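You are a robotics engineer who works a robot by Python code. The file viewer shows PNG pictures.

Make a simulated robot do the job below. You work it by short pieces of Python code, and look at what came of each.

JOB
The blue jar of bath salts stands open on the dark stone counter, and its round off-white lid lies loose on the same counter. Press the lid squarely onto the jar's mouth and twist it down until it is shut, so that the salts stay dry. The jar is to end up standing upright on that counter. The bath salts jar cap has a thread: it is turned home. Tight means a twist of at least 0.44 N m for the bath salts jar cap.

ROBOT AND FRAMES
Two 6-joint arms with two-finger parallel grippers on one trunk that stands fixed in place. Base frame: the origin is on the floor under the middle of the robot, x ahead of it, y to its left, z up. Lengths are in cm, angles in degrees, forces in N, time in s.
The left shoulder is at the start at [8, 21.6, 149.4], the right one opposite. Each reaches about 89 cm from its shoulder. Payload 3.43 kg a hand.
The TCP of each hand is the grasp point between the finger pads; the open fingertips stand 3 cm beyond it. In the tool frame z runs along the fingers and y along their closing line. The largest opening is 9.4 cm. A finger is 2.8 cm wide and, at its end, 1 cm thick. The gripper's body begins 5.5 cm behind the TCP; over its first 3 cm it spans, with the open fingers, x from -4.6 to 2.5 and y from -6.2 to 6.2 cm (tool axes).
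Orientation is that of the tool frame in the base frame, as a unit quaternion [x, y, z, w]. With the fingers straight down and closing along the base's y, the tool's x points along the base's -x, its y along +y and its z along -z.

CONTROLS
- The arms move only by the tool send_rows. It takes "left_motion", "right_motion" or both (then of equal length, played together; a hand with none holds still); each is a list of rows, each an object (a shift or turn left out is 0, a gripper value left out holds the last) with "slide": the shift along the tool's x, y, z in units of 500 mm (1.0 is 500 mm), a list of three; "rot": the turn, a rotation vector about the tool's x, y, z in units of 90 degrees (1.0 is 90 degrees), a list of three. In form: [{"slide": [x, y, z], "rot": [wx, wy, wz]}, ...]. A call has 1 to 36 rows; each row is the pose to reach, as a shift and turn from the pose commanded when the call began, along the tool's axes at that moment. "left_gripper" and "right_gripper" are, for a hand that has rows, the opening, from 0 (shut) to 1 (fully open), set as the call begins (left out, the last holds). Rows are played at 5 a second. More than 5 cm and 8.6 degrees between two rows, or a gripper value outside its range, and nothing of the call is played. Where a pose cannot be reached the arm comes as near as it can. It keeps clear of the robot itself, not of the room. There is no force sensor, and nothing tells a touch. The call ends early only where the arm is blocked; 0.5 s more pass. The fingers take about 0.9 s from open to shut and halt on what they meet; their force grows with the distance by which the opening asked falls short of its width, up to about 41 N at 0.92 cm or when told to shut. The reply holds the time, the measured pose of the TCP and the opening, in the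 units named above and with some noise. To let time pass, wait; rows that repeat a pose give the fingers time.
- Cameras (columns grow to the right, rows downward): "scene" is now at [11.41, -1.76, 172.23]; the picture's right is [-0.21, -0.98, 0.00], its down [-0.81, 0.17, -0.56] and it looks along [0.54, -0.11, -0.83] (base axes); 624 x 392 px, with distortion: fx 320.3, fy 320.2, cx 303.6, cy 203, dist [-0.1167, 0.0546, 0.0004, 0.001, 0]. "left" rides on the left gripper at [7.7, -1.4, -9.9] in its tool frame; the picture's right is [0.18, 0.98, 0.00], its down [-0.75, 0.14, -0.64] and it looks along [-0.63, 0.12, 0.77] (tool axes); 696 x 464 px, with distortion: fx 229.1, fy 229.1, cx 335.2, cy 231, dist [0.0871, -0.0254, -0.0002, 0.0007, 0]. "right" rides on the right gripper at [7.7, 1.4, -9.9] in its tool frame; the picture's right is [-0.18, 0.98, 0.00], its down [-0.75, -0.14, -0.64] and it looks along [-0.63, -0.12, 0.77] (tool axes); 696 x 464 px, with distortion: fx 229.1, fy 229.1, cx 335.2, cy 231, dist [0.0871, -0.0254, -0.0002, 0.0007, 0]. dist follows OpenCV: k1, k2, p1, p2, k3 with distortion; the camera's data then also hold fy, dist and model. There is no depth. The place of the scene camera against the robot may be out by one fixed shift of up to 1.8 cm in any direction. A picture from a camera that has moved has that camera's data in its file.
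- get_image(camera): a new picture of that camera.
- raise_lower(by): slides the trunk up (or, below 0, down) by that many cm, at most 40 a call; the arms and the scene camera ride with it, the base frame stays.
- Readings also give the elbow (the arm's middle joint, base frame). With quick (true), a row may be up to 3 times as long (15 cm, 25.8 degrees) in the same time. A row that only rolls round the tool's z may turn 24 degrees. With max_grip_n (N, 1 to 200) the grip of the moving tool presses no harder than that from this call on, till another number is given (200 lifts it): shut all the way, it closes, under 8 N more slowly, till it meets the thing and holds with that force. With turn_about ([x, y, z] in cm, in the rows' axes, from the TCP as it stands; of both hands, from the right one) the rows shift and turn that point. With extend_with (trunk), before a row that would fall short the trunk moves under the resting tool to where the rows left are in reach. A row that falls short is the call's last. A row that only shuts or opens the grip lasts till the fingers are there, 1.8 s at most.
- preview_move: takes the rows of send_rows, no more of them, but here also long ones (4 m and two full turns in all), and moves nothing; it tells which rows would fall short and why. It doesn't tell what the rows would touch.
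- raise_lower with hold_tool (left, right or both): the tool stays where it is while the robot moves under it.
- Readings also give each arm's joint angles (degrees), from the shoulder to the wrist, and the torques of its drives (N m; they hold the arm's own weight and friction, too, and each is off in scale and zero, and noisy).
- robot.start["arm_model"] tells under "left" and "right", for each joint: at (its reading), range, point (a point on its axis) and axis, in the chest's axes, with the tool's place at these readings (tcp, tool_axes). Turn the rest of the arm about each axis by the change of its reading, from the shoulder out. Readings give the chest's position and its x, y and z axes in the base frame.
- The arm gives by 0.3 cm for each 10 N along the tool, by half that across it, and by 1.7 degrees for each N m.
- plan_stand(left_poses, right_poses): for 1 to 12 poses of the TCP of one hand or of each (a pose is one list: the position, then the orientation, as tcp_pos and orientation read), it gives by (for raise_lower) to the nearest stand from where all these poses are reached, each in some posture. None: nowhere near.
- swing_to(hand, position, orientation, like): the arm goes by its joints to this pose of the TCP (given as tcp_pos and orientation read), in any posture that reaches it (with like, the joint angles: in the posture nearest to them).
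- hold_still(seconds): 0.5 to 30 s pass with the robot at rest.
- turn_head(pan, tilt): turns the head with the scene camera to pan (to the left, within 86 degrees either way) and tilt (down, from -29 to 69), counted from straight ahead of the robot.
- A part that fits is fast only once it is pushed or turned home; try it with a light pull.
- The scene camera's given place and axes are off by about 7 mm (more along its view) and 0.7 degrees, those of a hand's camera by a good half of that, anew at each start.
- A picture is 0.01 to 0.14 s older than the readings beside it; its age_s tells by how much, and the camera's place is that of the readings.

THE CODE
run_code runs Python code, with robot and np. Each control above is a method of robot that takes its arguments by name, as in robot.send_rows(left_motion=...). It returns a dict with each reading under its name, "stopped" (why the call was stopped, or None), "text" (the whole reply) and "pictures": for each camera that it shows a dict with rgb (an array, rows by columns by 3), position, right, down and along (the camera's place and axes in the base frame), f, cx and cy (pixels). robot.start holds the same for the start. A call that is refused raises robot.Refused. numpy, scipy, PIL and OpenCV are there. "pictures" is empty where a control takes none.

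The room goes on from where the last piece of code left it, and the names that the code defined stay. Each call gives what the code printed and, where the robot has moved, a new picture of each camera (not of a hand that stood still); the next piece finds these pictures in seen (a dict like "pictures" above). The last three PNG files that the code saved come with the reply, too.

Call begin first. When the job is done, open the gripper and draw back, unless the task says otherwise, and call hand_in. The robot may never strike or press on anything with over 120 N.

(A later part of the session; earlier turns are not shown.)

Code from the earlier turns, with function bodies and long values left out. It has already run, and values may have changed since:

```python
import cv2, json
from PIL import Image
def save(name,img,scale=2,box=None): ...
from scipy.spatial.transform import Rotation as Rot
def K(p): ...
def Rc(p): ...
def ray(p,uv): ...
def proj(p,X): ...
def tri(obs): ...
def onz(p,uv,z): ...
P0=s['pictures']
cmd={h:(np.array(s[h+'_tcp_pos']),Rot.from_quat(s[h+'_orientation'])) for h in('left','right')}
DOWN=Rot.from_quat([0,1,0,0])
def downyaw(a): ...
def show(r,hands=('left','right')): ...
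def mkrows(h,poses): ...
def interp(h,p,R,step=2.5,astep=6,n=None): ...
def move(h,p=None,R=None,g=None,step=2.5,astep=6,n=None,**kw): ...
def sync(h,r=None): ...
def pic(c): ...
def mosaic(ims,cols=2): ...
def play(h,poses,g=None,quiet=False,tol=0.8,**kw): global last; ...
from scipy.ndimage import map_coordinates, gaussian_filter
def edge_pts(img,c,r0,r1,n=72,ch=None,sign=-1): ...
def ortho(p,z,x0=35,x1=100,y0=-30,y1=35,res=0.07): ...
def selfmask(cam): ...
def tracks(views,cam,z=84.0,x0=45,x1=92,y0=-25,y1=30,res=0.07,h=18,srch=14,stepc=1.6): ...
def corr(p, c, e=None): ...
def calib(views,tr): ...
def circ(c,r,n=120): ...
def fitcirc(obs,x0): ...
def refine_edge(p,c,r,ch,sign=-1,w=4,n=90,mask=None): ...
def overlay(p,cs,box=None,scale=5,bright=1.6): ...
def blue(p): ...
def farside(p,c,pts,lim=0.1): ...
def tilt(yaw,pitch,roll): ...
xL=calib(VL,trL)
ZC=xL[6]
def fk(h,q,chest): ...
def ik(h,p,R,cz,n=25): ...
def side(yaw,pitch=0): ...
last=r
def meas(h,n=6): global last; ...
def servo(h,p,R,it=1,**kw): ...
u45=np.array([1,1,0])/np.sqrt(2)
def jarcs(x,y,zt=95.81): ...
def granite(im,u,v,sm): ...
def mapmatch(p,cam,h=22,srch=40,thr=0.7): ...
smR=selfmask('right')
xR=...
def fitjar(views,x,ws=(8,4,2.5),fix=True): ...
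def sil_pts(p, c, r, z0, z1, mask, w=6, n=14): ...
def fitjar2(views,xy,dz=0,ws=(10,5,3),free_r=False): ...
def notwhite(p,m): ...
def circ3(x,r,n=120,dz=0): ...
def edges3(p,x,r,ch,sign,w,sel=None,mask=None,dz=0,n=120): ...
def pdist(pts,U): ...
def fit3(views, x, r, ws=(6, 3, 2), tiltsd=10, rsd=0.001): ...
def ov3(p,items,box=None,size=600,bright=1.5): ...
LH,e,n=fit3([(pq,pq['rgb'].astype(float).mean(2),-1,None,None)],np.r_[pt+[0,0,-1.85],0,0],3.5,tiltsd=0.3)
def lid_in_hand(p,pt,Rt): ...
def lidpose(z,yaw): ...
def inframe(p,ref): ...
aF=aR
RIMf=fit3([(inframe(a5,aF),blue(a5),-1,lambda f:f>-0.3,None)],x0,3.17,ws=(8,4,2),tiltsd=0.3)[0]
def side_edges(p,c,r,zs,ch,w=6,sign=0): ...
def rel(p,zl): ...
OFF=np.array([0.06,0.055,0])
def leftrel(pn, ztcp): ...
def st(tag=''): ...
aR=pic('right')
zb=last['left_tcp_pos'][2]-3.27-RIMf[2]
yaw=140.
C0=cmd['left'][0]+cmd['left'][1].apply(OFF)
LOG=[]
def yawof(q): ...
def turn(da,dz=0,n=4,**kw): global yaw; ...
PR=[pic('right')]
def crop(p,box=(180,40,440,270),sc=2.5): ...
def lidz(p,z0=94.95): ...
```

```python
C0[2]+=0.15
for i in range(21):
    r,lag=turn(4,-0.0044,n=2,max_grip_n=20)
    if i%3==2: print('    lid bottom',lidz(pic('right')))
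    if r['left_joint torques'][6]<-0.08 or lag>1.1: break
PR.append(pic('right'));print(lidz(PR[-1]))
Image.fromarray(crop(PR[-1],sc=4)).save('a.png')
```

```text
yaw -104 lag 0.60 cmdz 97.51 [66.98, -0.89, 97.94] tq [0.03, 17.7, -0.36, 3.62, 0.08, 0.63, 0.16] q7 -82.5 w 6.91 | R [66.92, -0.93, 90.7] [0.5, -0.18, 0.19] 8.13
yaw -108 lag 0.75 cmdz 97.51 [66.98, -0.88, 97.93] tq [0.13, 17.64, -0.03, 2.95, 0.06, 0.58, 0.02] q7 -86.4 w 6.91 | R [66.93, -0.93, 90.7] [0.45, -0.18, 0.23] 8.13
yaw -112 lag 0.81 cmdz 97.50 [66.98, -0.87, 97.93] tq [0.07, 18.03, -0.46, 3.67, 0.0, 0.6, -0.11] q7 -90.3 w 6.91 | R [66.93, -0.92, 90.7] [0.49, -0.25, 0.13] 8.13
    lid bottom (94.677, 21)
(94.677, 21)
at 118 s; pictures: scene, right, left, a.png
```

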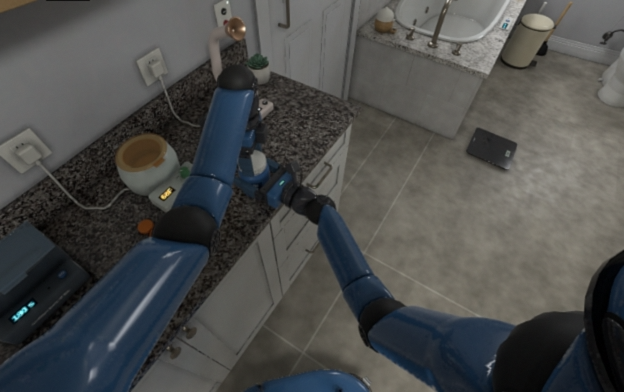

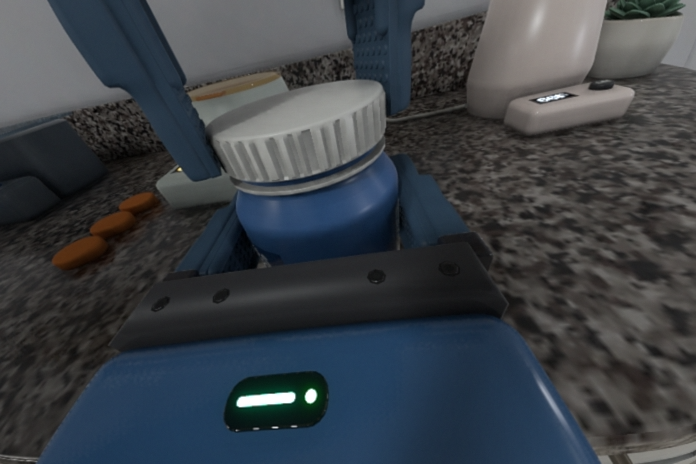

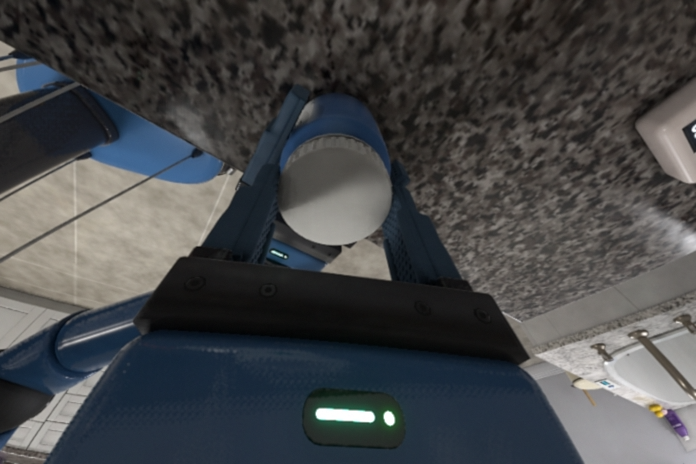

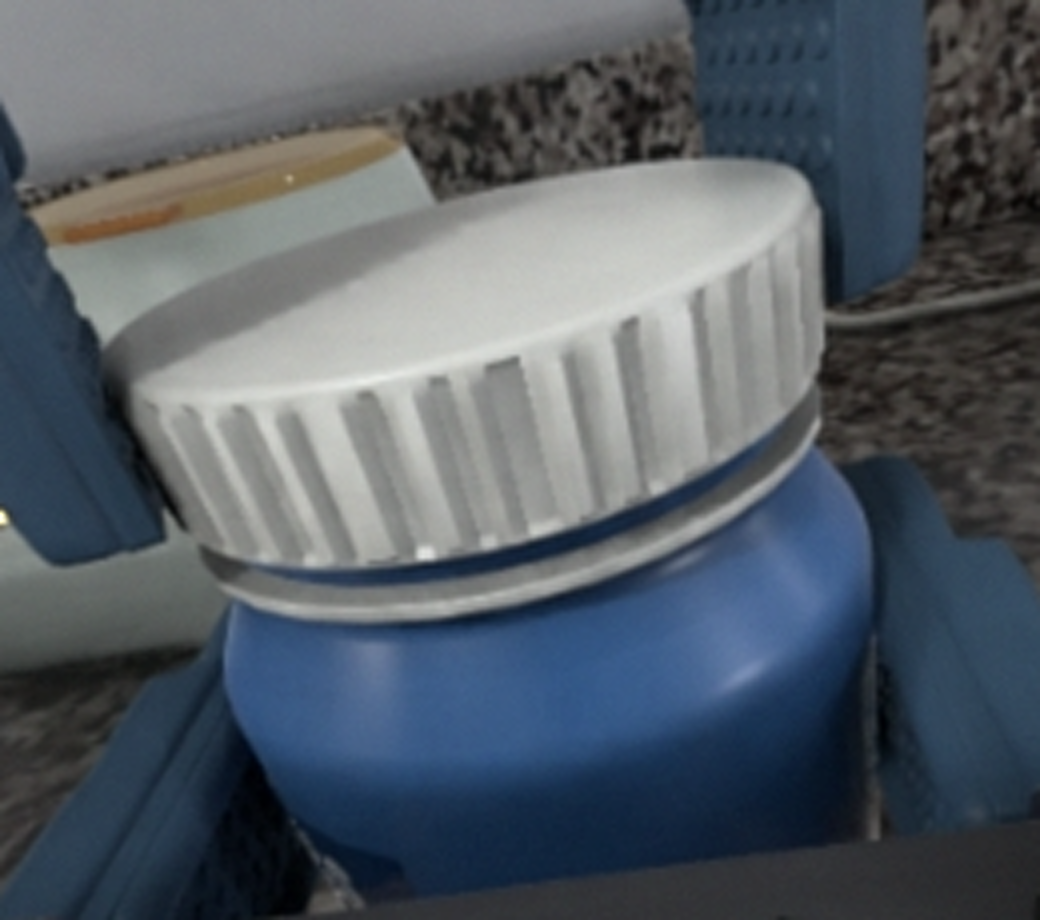

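```python
PT=[(pic('right'),pic('left'))]
for i in range(10):
    r,lag=turn(3,-0.003,n=2,max_grip_n=28)
    m=meas('left');PT.append((pic('right'),pic('left')))
    print('    mean tq7 %.2f'%m[2][6],'lid bottom',lidz(PT[-1][0]),'right yaw',np.round((Rot.from_quat(last['right_orientation'])*side(45).inv()).as_rotvec(degrees=True),2))
    if m[2][6]<-0.45: break
Image.fromarray(mosaic([crop(PT[0][0],sc=3),crop(PT[-1][0],sc=3),crop(PT[0][1],(205,50,465,280),3),crop(PT[-1][1],(205,50,465,280),3)])).save('a.png')
```

```text
yaw -115 lag 1.08 cmdz 97.50 [66.94, -0.86, 97.93] tq [-0.41, 17.07, 0.07, 2.82, 0.1, 0.1, -0.14] q7 -93.0 w 6.91 | R [66.92, -0.92, 90.71] [0.48, -0.16, 0.26] 8.13
    mean tq7 -0.17 lid bottom (94.674, 21) right yaw [ 0.24 -0.16 -0.46]
yaw -118 lag 1.34 cmdz 97.50 [66.97, -0.87, 97.92] tq [-0.46, 16.85, -0.14, 3.22, -0.03, 0.63, -0.31] q7 -95.8 w 6.91 | R [66.93, -0.92, 90.7] [0.55, -0.31, 0.11] 8.13
    mean tq7 -0.24 lid bottom (94.672, 21) right yaw [ 0.36 -0.03 -0.8 ]
yaw -121 lag 1.67 cmdz 97.49 [66.98, -0.86, 97.92] tq [-0.07, 17.67, -0.13, 3.19, 0.29, 0.37, -0.43] q7 -98.4 w 6.91 | R [66.95, -0.92, 90.7] [0.47, -0.18, 0.22] 8.13
    mean tq7 -0.42 lid bottom (94.668, 21) right yaw [ 0.36 -0.03 -0.28]
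yaw -124 lag 1.49 cmdz 97.49 [67.02, -0.86, 97.92] tq [-0.29, 17.31, -0.63, 2.55, 0.03, 0.54, -0.46] q7 -101.7 w 6.91 | R [66.98, -0.91, 90.7] [0.41, -0.29, 0.25] 8.13
    mean tq7 -0.50 lid bottom (94.665, 21) right yaw [ 0.26  0.02 -0.54]
at 127 s; pictures: scene, left, a.png
```

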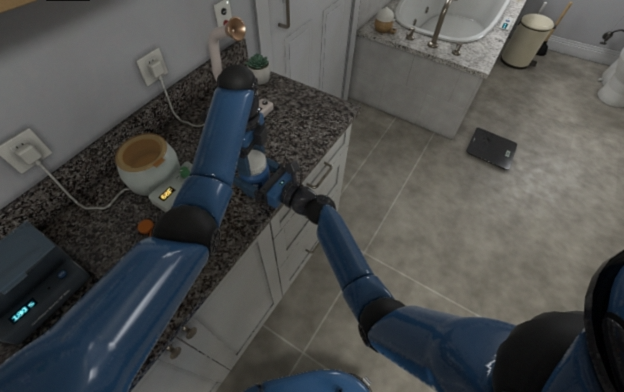

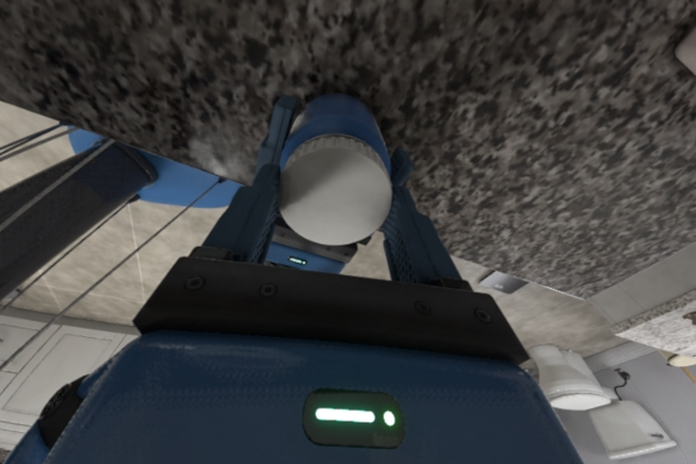

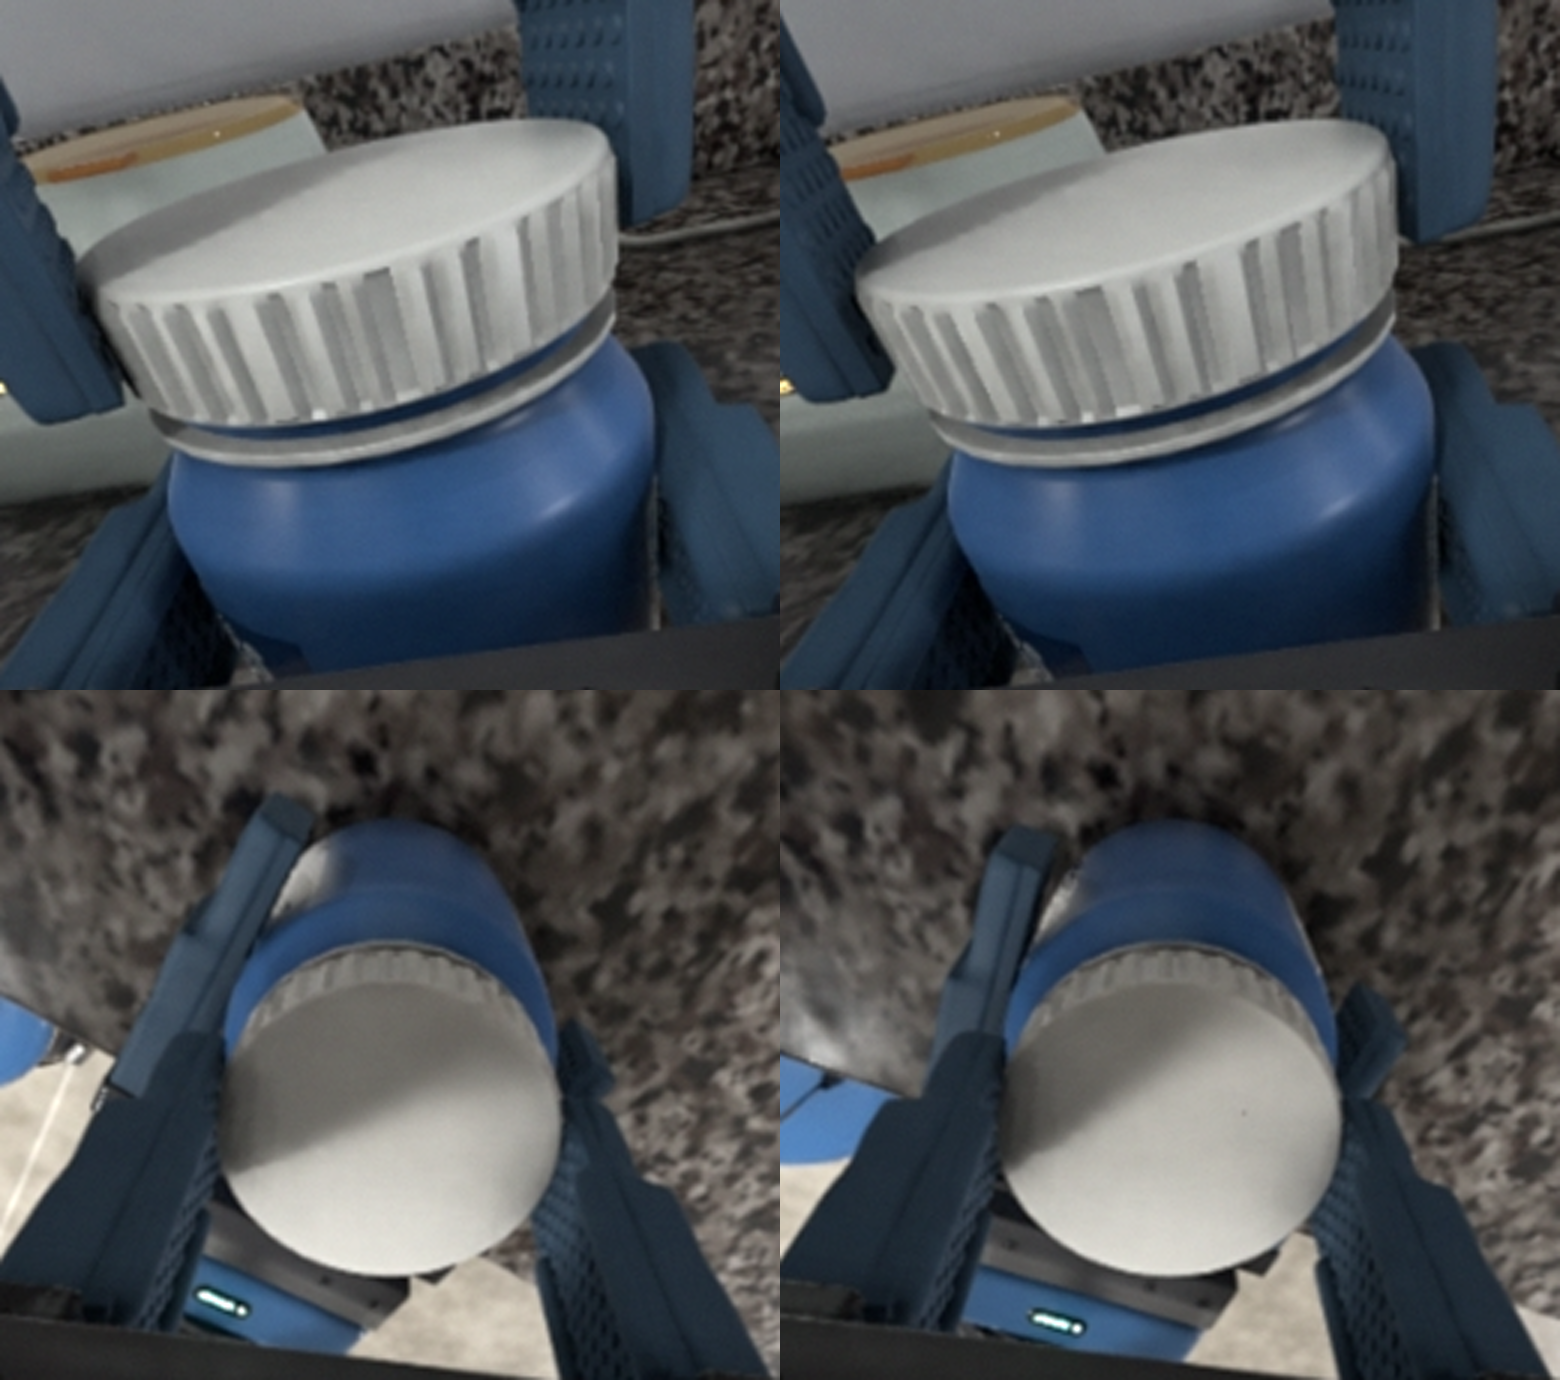

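```python
r,lag=turn(-0.9,0.3,n=2);m=meas('left');print(m[0],m[2],lidz(pic('right')))
r,lag=turn(0,0.45,n=3);m=meas('left');print(m[0],m[2],lidz(pic('right')))
pp=pic('right')
r,lag=turn(0,-0.45,n=3);m=meas('left');print(m[0],m[2],lidz(pic('right')))
Image.fromarray(crop(pp,sc=4)).save('a.png')
```

```text
yaw -123 lag 1.25 cmdz 97.79 [67.08, -0.86, 97.93] tq [0.08, 19.27, -0.16, 4.4, 0.04, 0.31, -0.31] q7 -101.1 w 6.91 | R [66.99, -0.99, 90.63] [0.35, -0.24, 0.16] 8.13
[67.07 -0.87 97.93] [ 0.317 20.157 -0.35   4.427 -0.13   0.273 -0.317] (94.654, 21)
yaw -123 lag 1.25 cmdz 98.24 [67.01, -0.96, 98.07] tq [-0.57, 22.37, 0.11, 5.46, -0.11, 0.02, -0.3] q7 -101.1 w 6.91 | R [67.02, -0.95, 90.95] [-0.29, -0.11, 0.19] 8.13
[67.007 -0.857 98.17 ] [-0.463 23.037 -0.19   5.61   0.163 -0.39  -0.307] (94.658, 21)
yaw -123 lag 1.10 cmdz 97.79 [66.89, -0.88, 97.84] tq [0.17, 19.85, -0.04, 4.18, -0.03, 0.31, -0.37] q7 -101.1 w 6.91 | R [66.95, -1.02, 90.68] [0.25, -0.27, 0.2] 8.13
[66.87  -0.873 97.84 ] [ 0.09  19.1   -0.12   3.857  0.017 -0.173 -0.407] (94.655, 21)
at 134 s; pictures: scene, right, a.png
```

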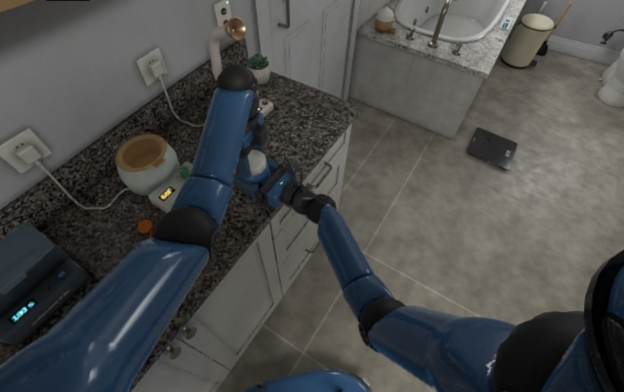

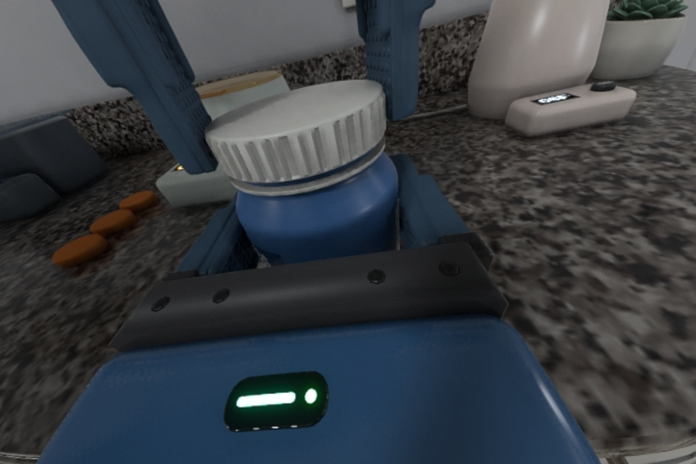

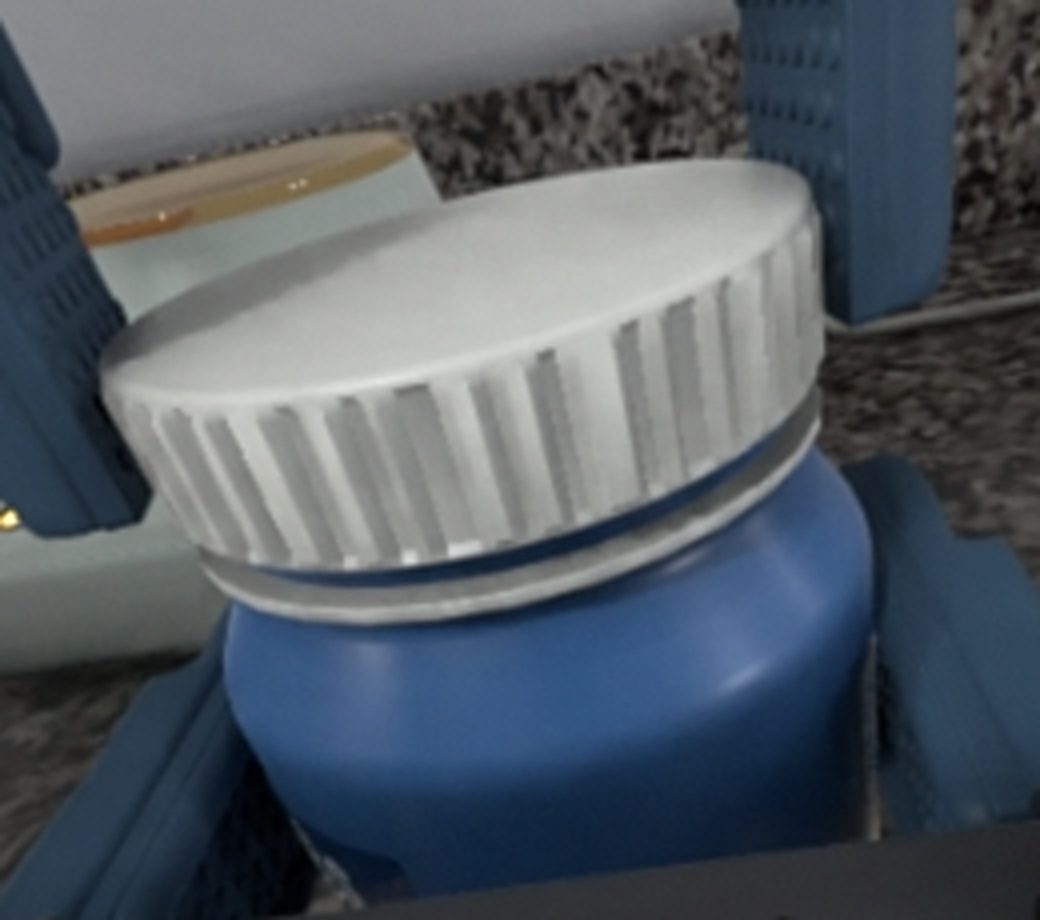

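```python
pb=pic('right')
move('left',g=1.0,n=2);robot.hold_still(seconds=0.5)
move('left',cmd['left'][0]+[0,0,4.5],step=1.0)
move('left',[68.5,6,103],downyaw(-60),astep=8)
robot.hold_still(seconds=1.0)
pa=pic('right');print(lidz(pb),lidz(pa));m=meas('right');print(m[0],m[2],m[3])
Image.fromarray(mosaic([crop(pb,sc=3),crop(pa,sc=3)])).save('a.png')
```

```text
t 134.6 stopped None
  left [67.06 -1.03 97.93] dp [ 0.13 -0.2   0.14] drot [-0.15 -0.21  0.33] w 9.42 q [-20.9, 54.0, 0.0, 52.0, 0.0, -105.8, -102.0] tq [0.08, 19.04, -0.46, 3.91, -0.12, 0.26, 0.14]
t 136.6 stopped None
  left [ 66.95  -0.76 102.43] dp [0.02 0.07 0.14] drot [-0.15 -0.21  0.33] w 9.42 q [-20.9, 56.2, 0.0, 55.8, 0.0, -111.8, -102.1] tq [0.41, 19.9, -0.26, 4.0, 0.0, 0.32, 0.24]
t 138.9 stopped None
  left [ 68.54   6.02 103.22] dp [0.04 0.02 0.22] drot [-0.11 -0.2   0.16] w 9.42 q [-14.5, 55.2, 0.0, 59.1, 0.0, -114.1, -45.4] tq [-0.05, 19.54, 0.05, 3.86, -0.01, 0.22, 0.25]
(94.656, 21) (94.654, 21)
[66.94 -1.02 90.68] [ 0.21  18.953 -1.96   7.513  0.347  0.14   0.22 ] 8.13
at 141 s; pictures: scene, right, left, a.png
```

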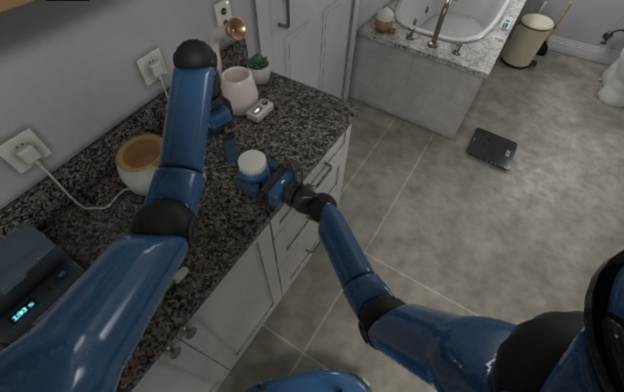

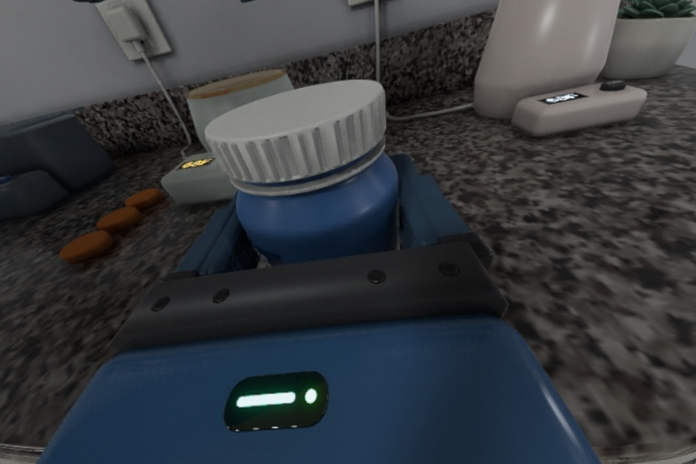

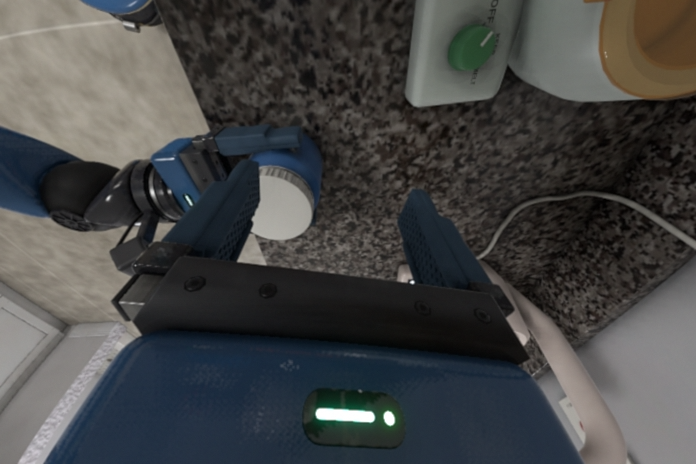

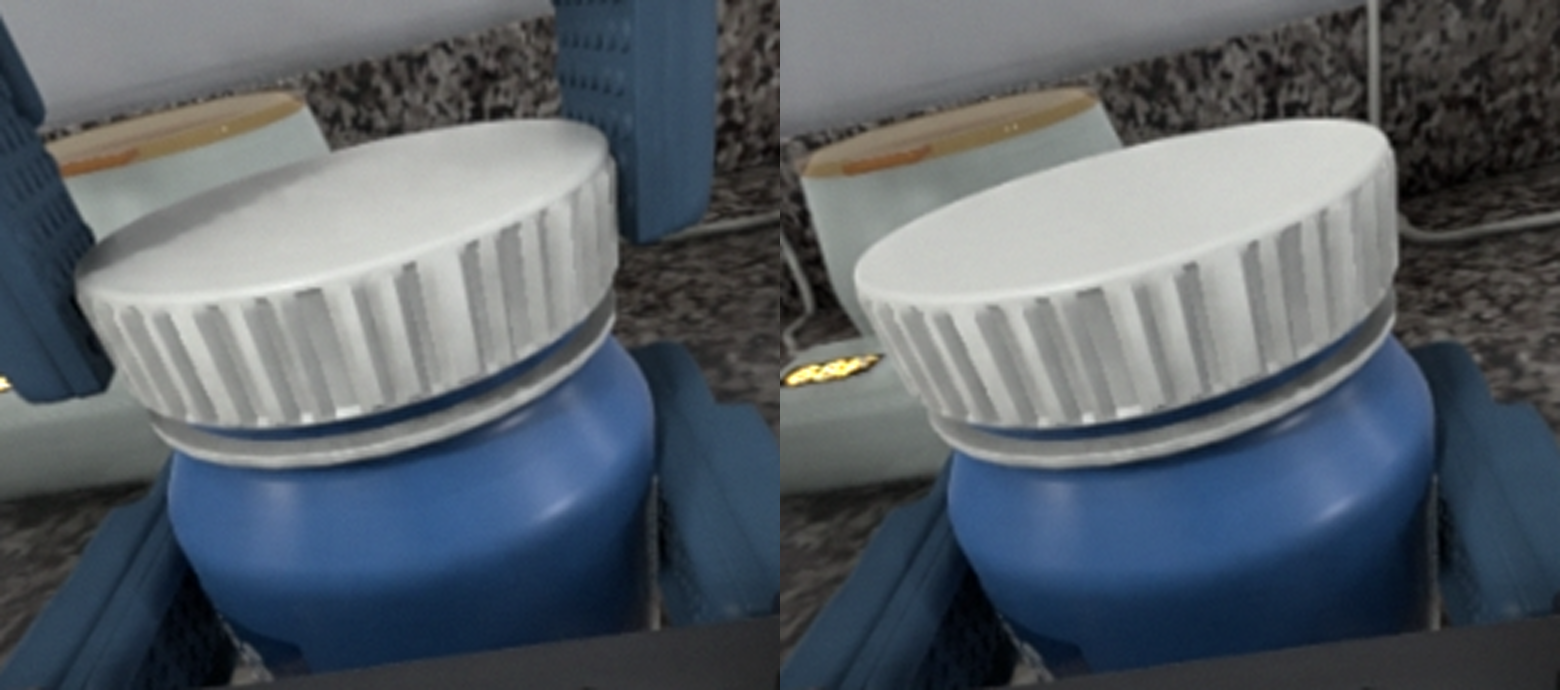

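```python
move('right',cmd['right'][0]+[0,0,0.12],n=1)
move('right',g=1.0,n=2);robot.hold_still(seconds=0.6)
move('right',cmd['right'][0]-8*u45+[0,0,0.3],step=0.8)
move('right',cmd['right'][0]-8*u45+[2,-2,2],step=2)
pe=corr(pic('right'),xR)
r=robot.raise_lower(by=12);last=r;sync('left');sync('right')
move('left',[63,14,113],downyaw(-20))
robot.hold_still(seconds=2)
pf=corr(pic('right'),xR);plf=corr(pic('left'),xL);psf=pic('scene')
JF,e,n=fitjar2([(pe,notwhite(pe,smR)),(pf,notwhite(pf,smR))],[67,-0.8],ws=(4,2));print(JF,e,n)
Image.fromarray(mosaic([overlay(p,[[JF[0],JF[1],96.1,3.5],[JF[0],JF[1],85.6,4.0]],scale=7) for p in(pe,pf)])).save('a.png')
Image.fromarray(mosaic([ortho(p,ZC,10,125,-40,75,0.14)[0] for p in(P0['scene'],psf)])).save('b.png')
```

```text
t 141.9 stopped None
  right [66.96 -1.02 90.68] dp [0.13 0.04 0.08] drot [-0.06  0.15  1.31] w 8.13 q [-7.3, 16.7, 0.0, 66.9, 97.7, -39.3, 80.0] tq [0.46, 20.06, -1.93, 8.39, 0.58, 0.06, 0.34]
t 143.0 stopped None
  right [66.9  -1.01 90.83] dp [0.07 0.05 0.23] drot [-0.06  0.15  0.23] w 9.41 q [-7.7, 16.3, 0.0, 67.7, 97.7, -37.8, 80.2] tq [0.13, 19.82, -1.89, 7.95, 0.53, 0.11, 0.29]
t 146.2 stopped None
  right [61.11 -6.72 90.94] dp [-0.06 -0.    0.04] drot [-0.11  0.04 -0.03] w 9.41 q [-0.5, 5.3, 0.0, 82.7, 91.8, -44.7, 87.3] tq [0.23, 15.38, -2.06, 7.95, 0.77, 0.18, 0.25]
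t 147.7 stopped None
  right [ 57.75 -14.47  92.98] dp [ 0.23 -0.1   0.08] drot [-0.06  0.15  0.08] w 9.41 q [11.8, 0.7, 0.0, 91.7, 88.3, -57.0, 92.9] tq [0.59, 14.09, -2.13, 8.12, 0.86, 0.22, 0.37]
Traceback (most recent call last):
  File "code37", line 8, in <module>
    move('left',[63,14,113],downyaw(-20))
    ~~~~^^^^^^^^^^^^^^^^^^^^^^^^^^^^^^^^^
  File "code3", line 35, in move
    return play(h,interp(h,p,R,step,astep,n),g,**kw)
  File "code5", line 9, in play
    if 'every row is in reach' not in t: raise RuntimeError('preview: '+t)
                                         ^^^^^^^^^^^^^^^^^^^^^^^^^^^^^^^^^
RuntimeError: preview: left hand would fall short: row 1, 2, 3, 4, 5, 6, 7 (row 1: joint 5 at its end (1 is at the shoulder); short by 0.6 cm and 2.0 degrees; no clear posture reaches the last pose from here; it does with the tool turned by [-5.0, -14.0, 0.0] degrees about the base axes; with extend_with the robot looks for a place from which the rows are in reach)
at 150 s; pictures: scene, right, left
```

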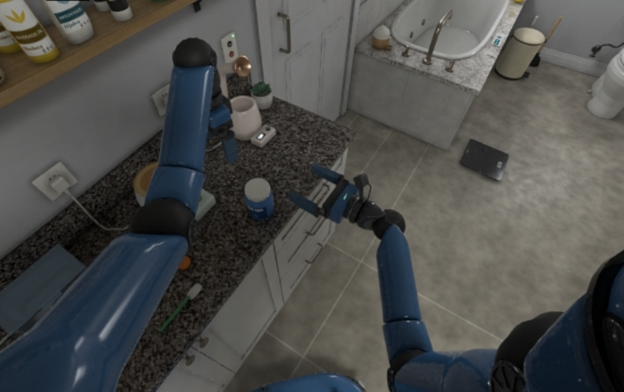

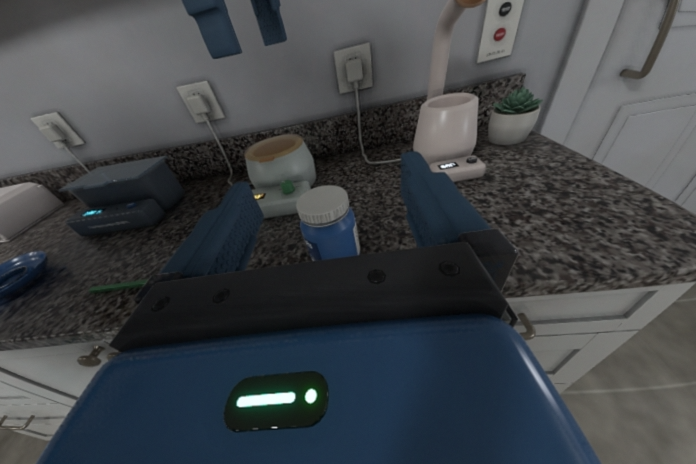

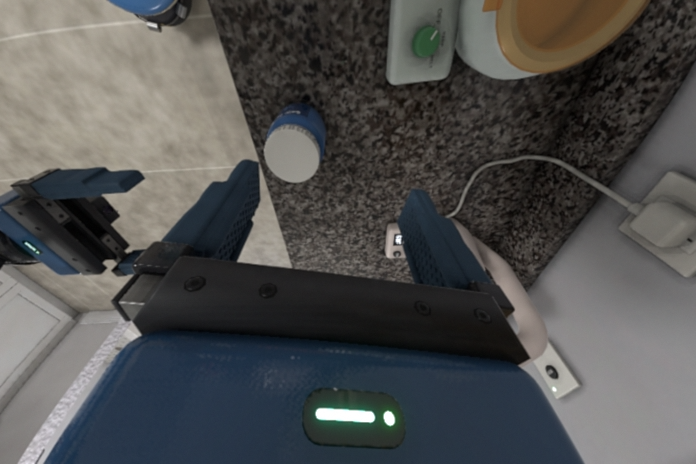

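```python
r=robot.hold_still(seconds=2);print(r['left_tcp_pos'],r['right_tcp_pos'],r['left_gripper_width'],r['right_gripper_width'])
pf=corr(pic('right'),xR);plf=corr(pic('left'),xL);psf=pic('scene')
cs=[[66.97,-0.85,96.1,3.5],[66.97,-0.85,85.6,4.0]]
Image.fromarray(mosaic([overlay(p,cs,scale=6) for p in(pe,pf,plf)],3)).save('a.png')
Image.fromarray(np.clip(mosaic([ortho(p,ZC,10,125,-40,75,0.14)[0] for p in(P0['scene'],psf)])*1.4,0,255).astype('u1')).save('b.png')
```

```text
[68.5, 5.98, 115.07] [57.7, -14.48, 105.02] 9.42 9.41
at 152 s; pictures: scene, right, a.png, b.png
```

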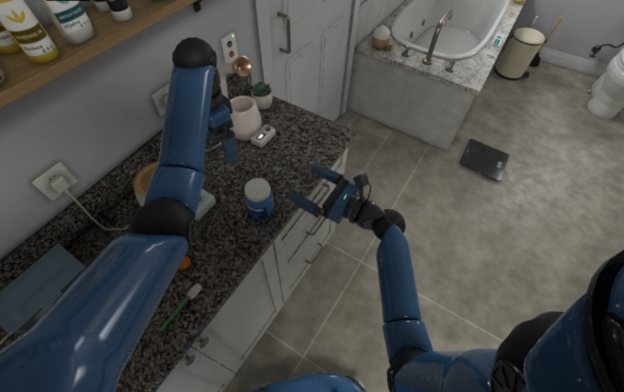

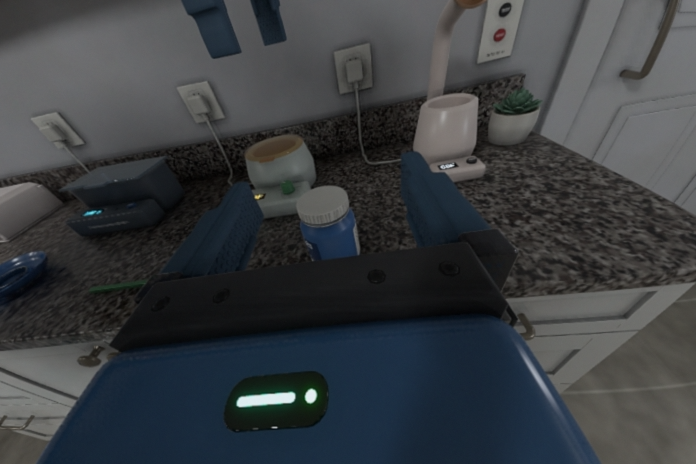

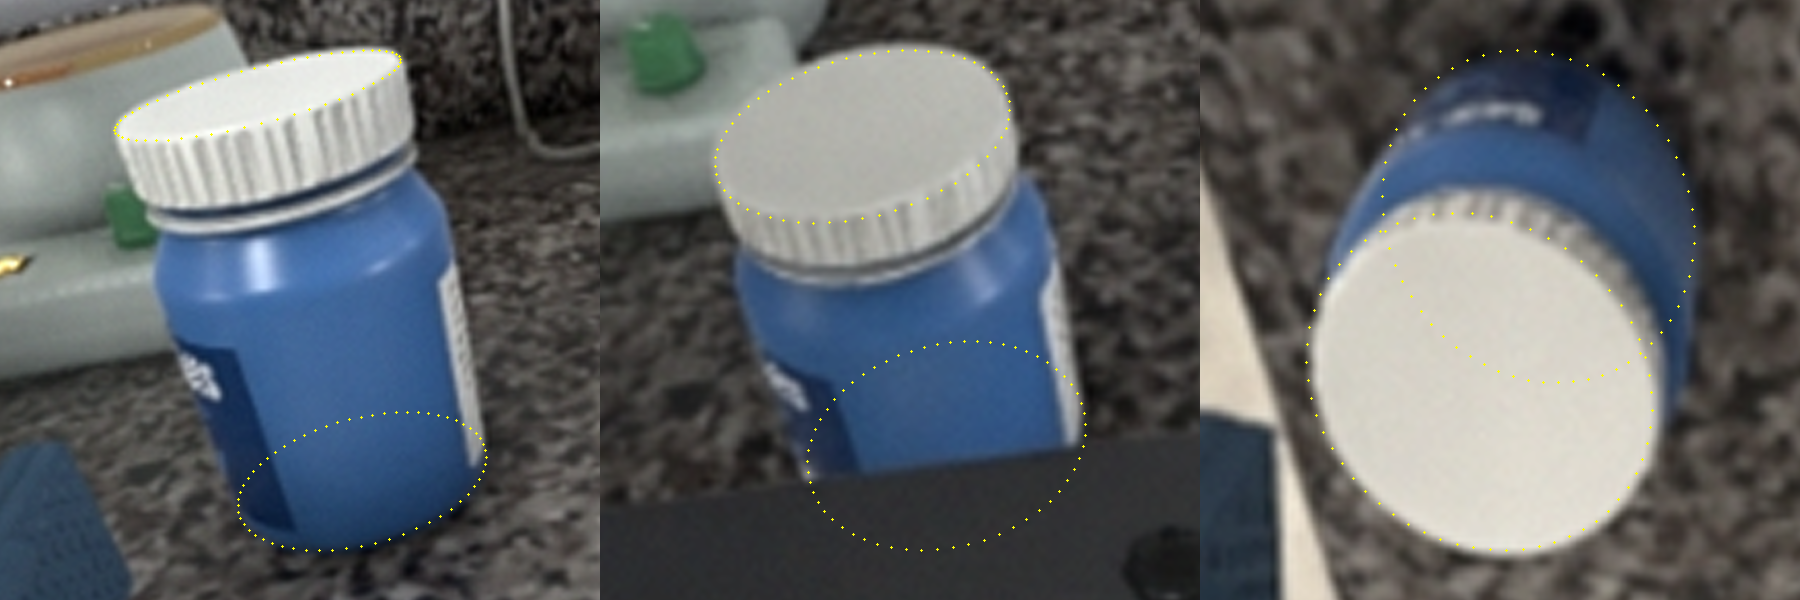

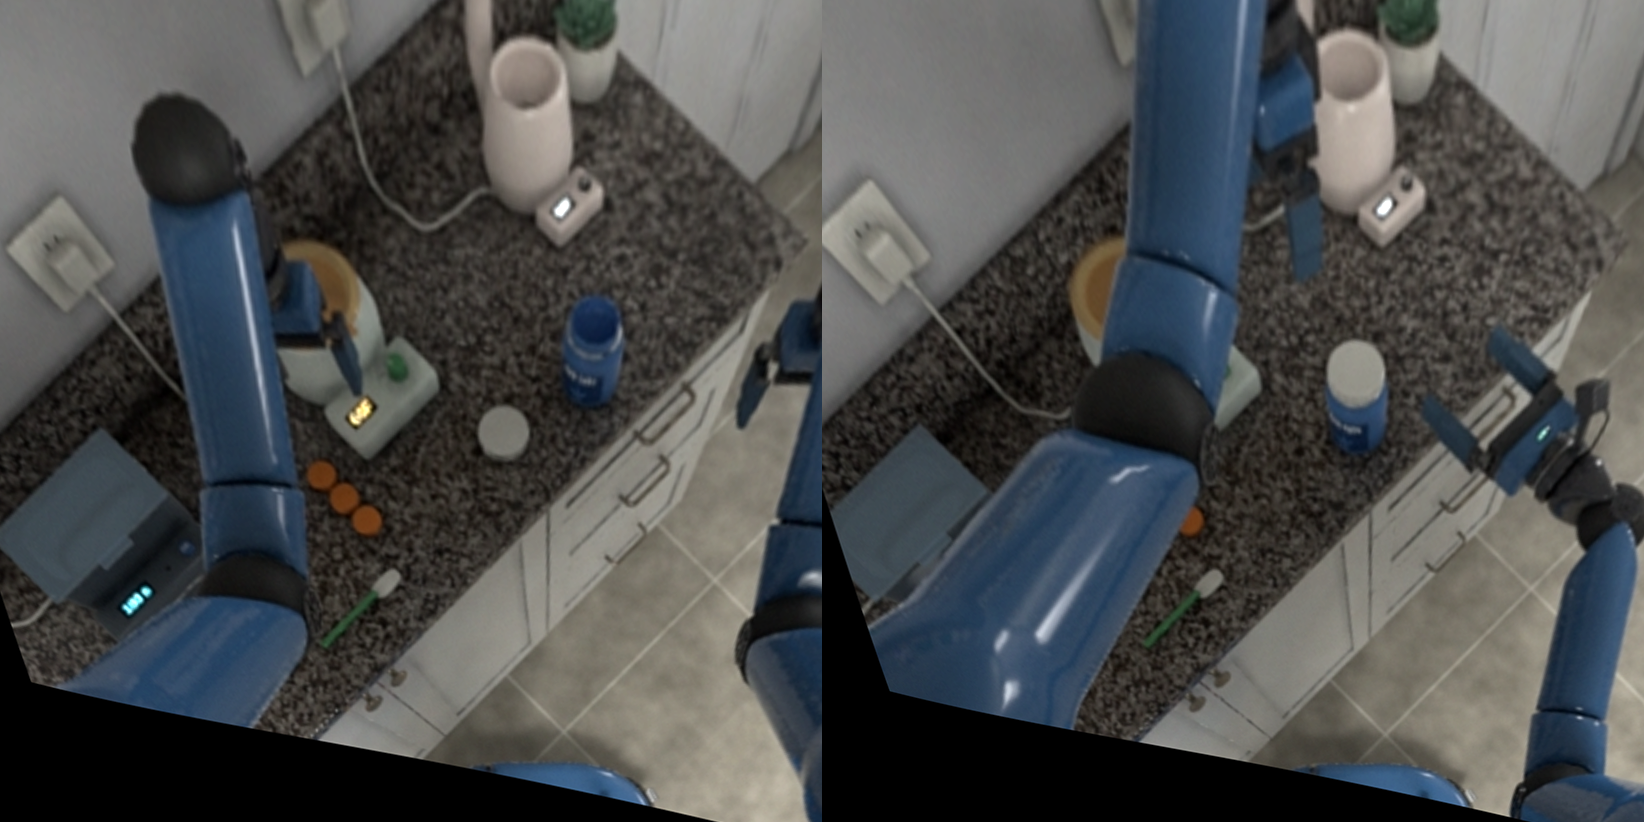

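Request:
hand_in()

```text
Handed in.
```

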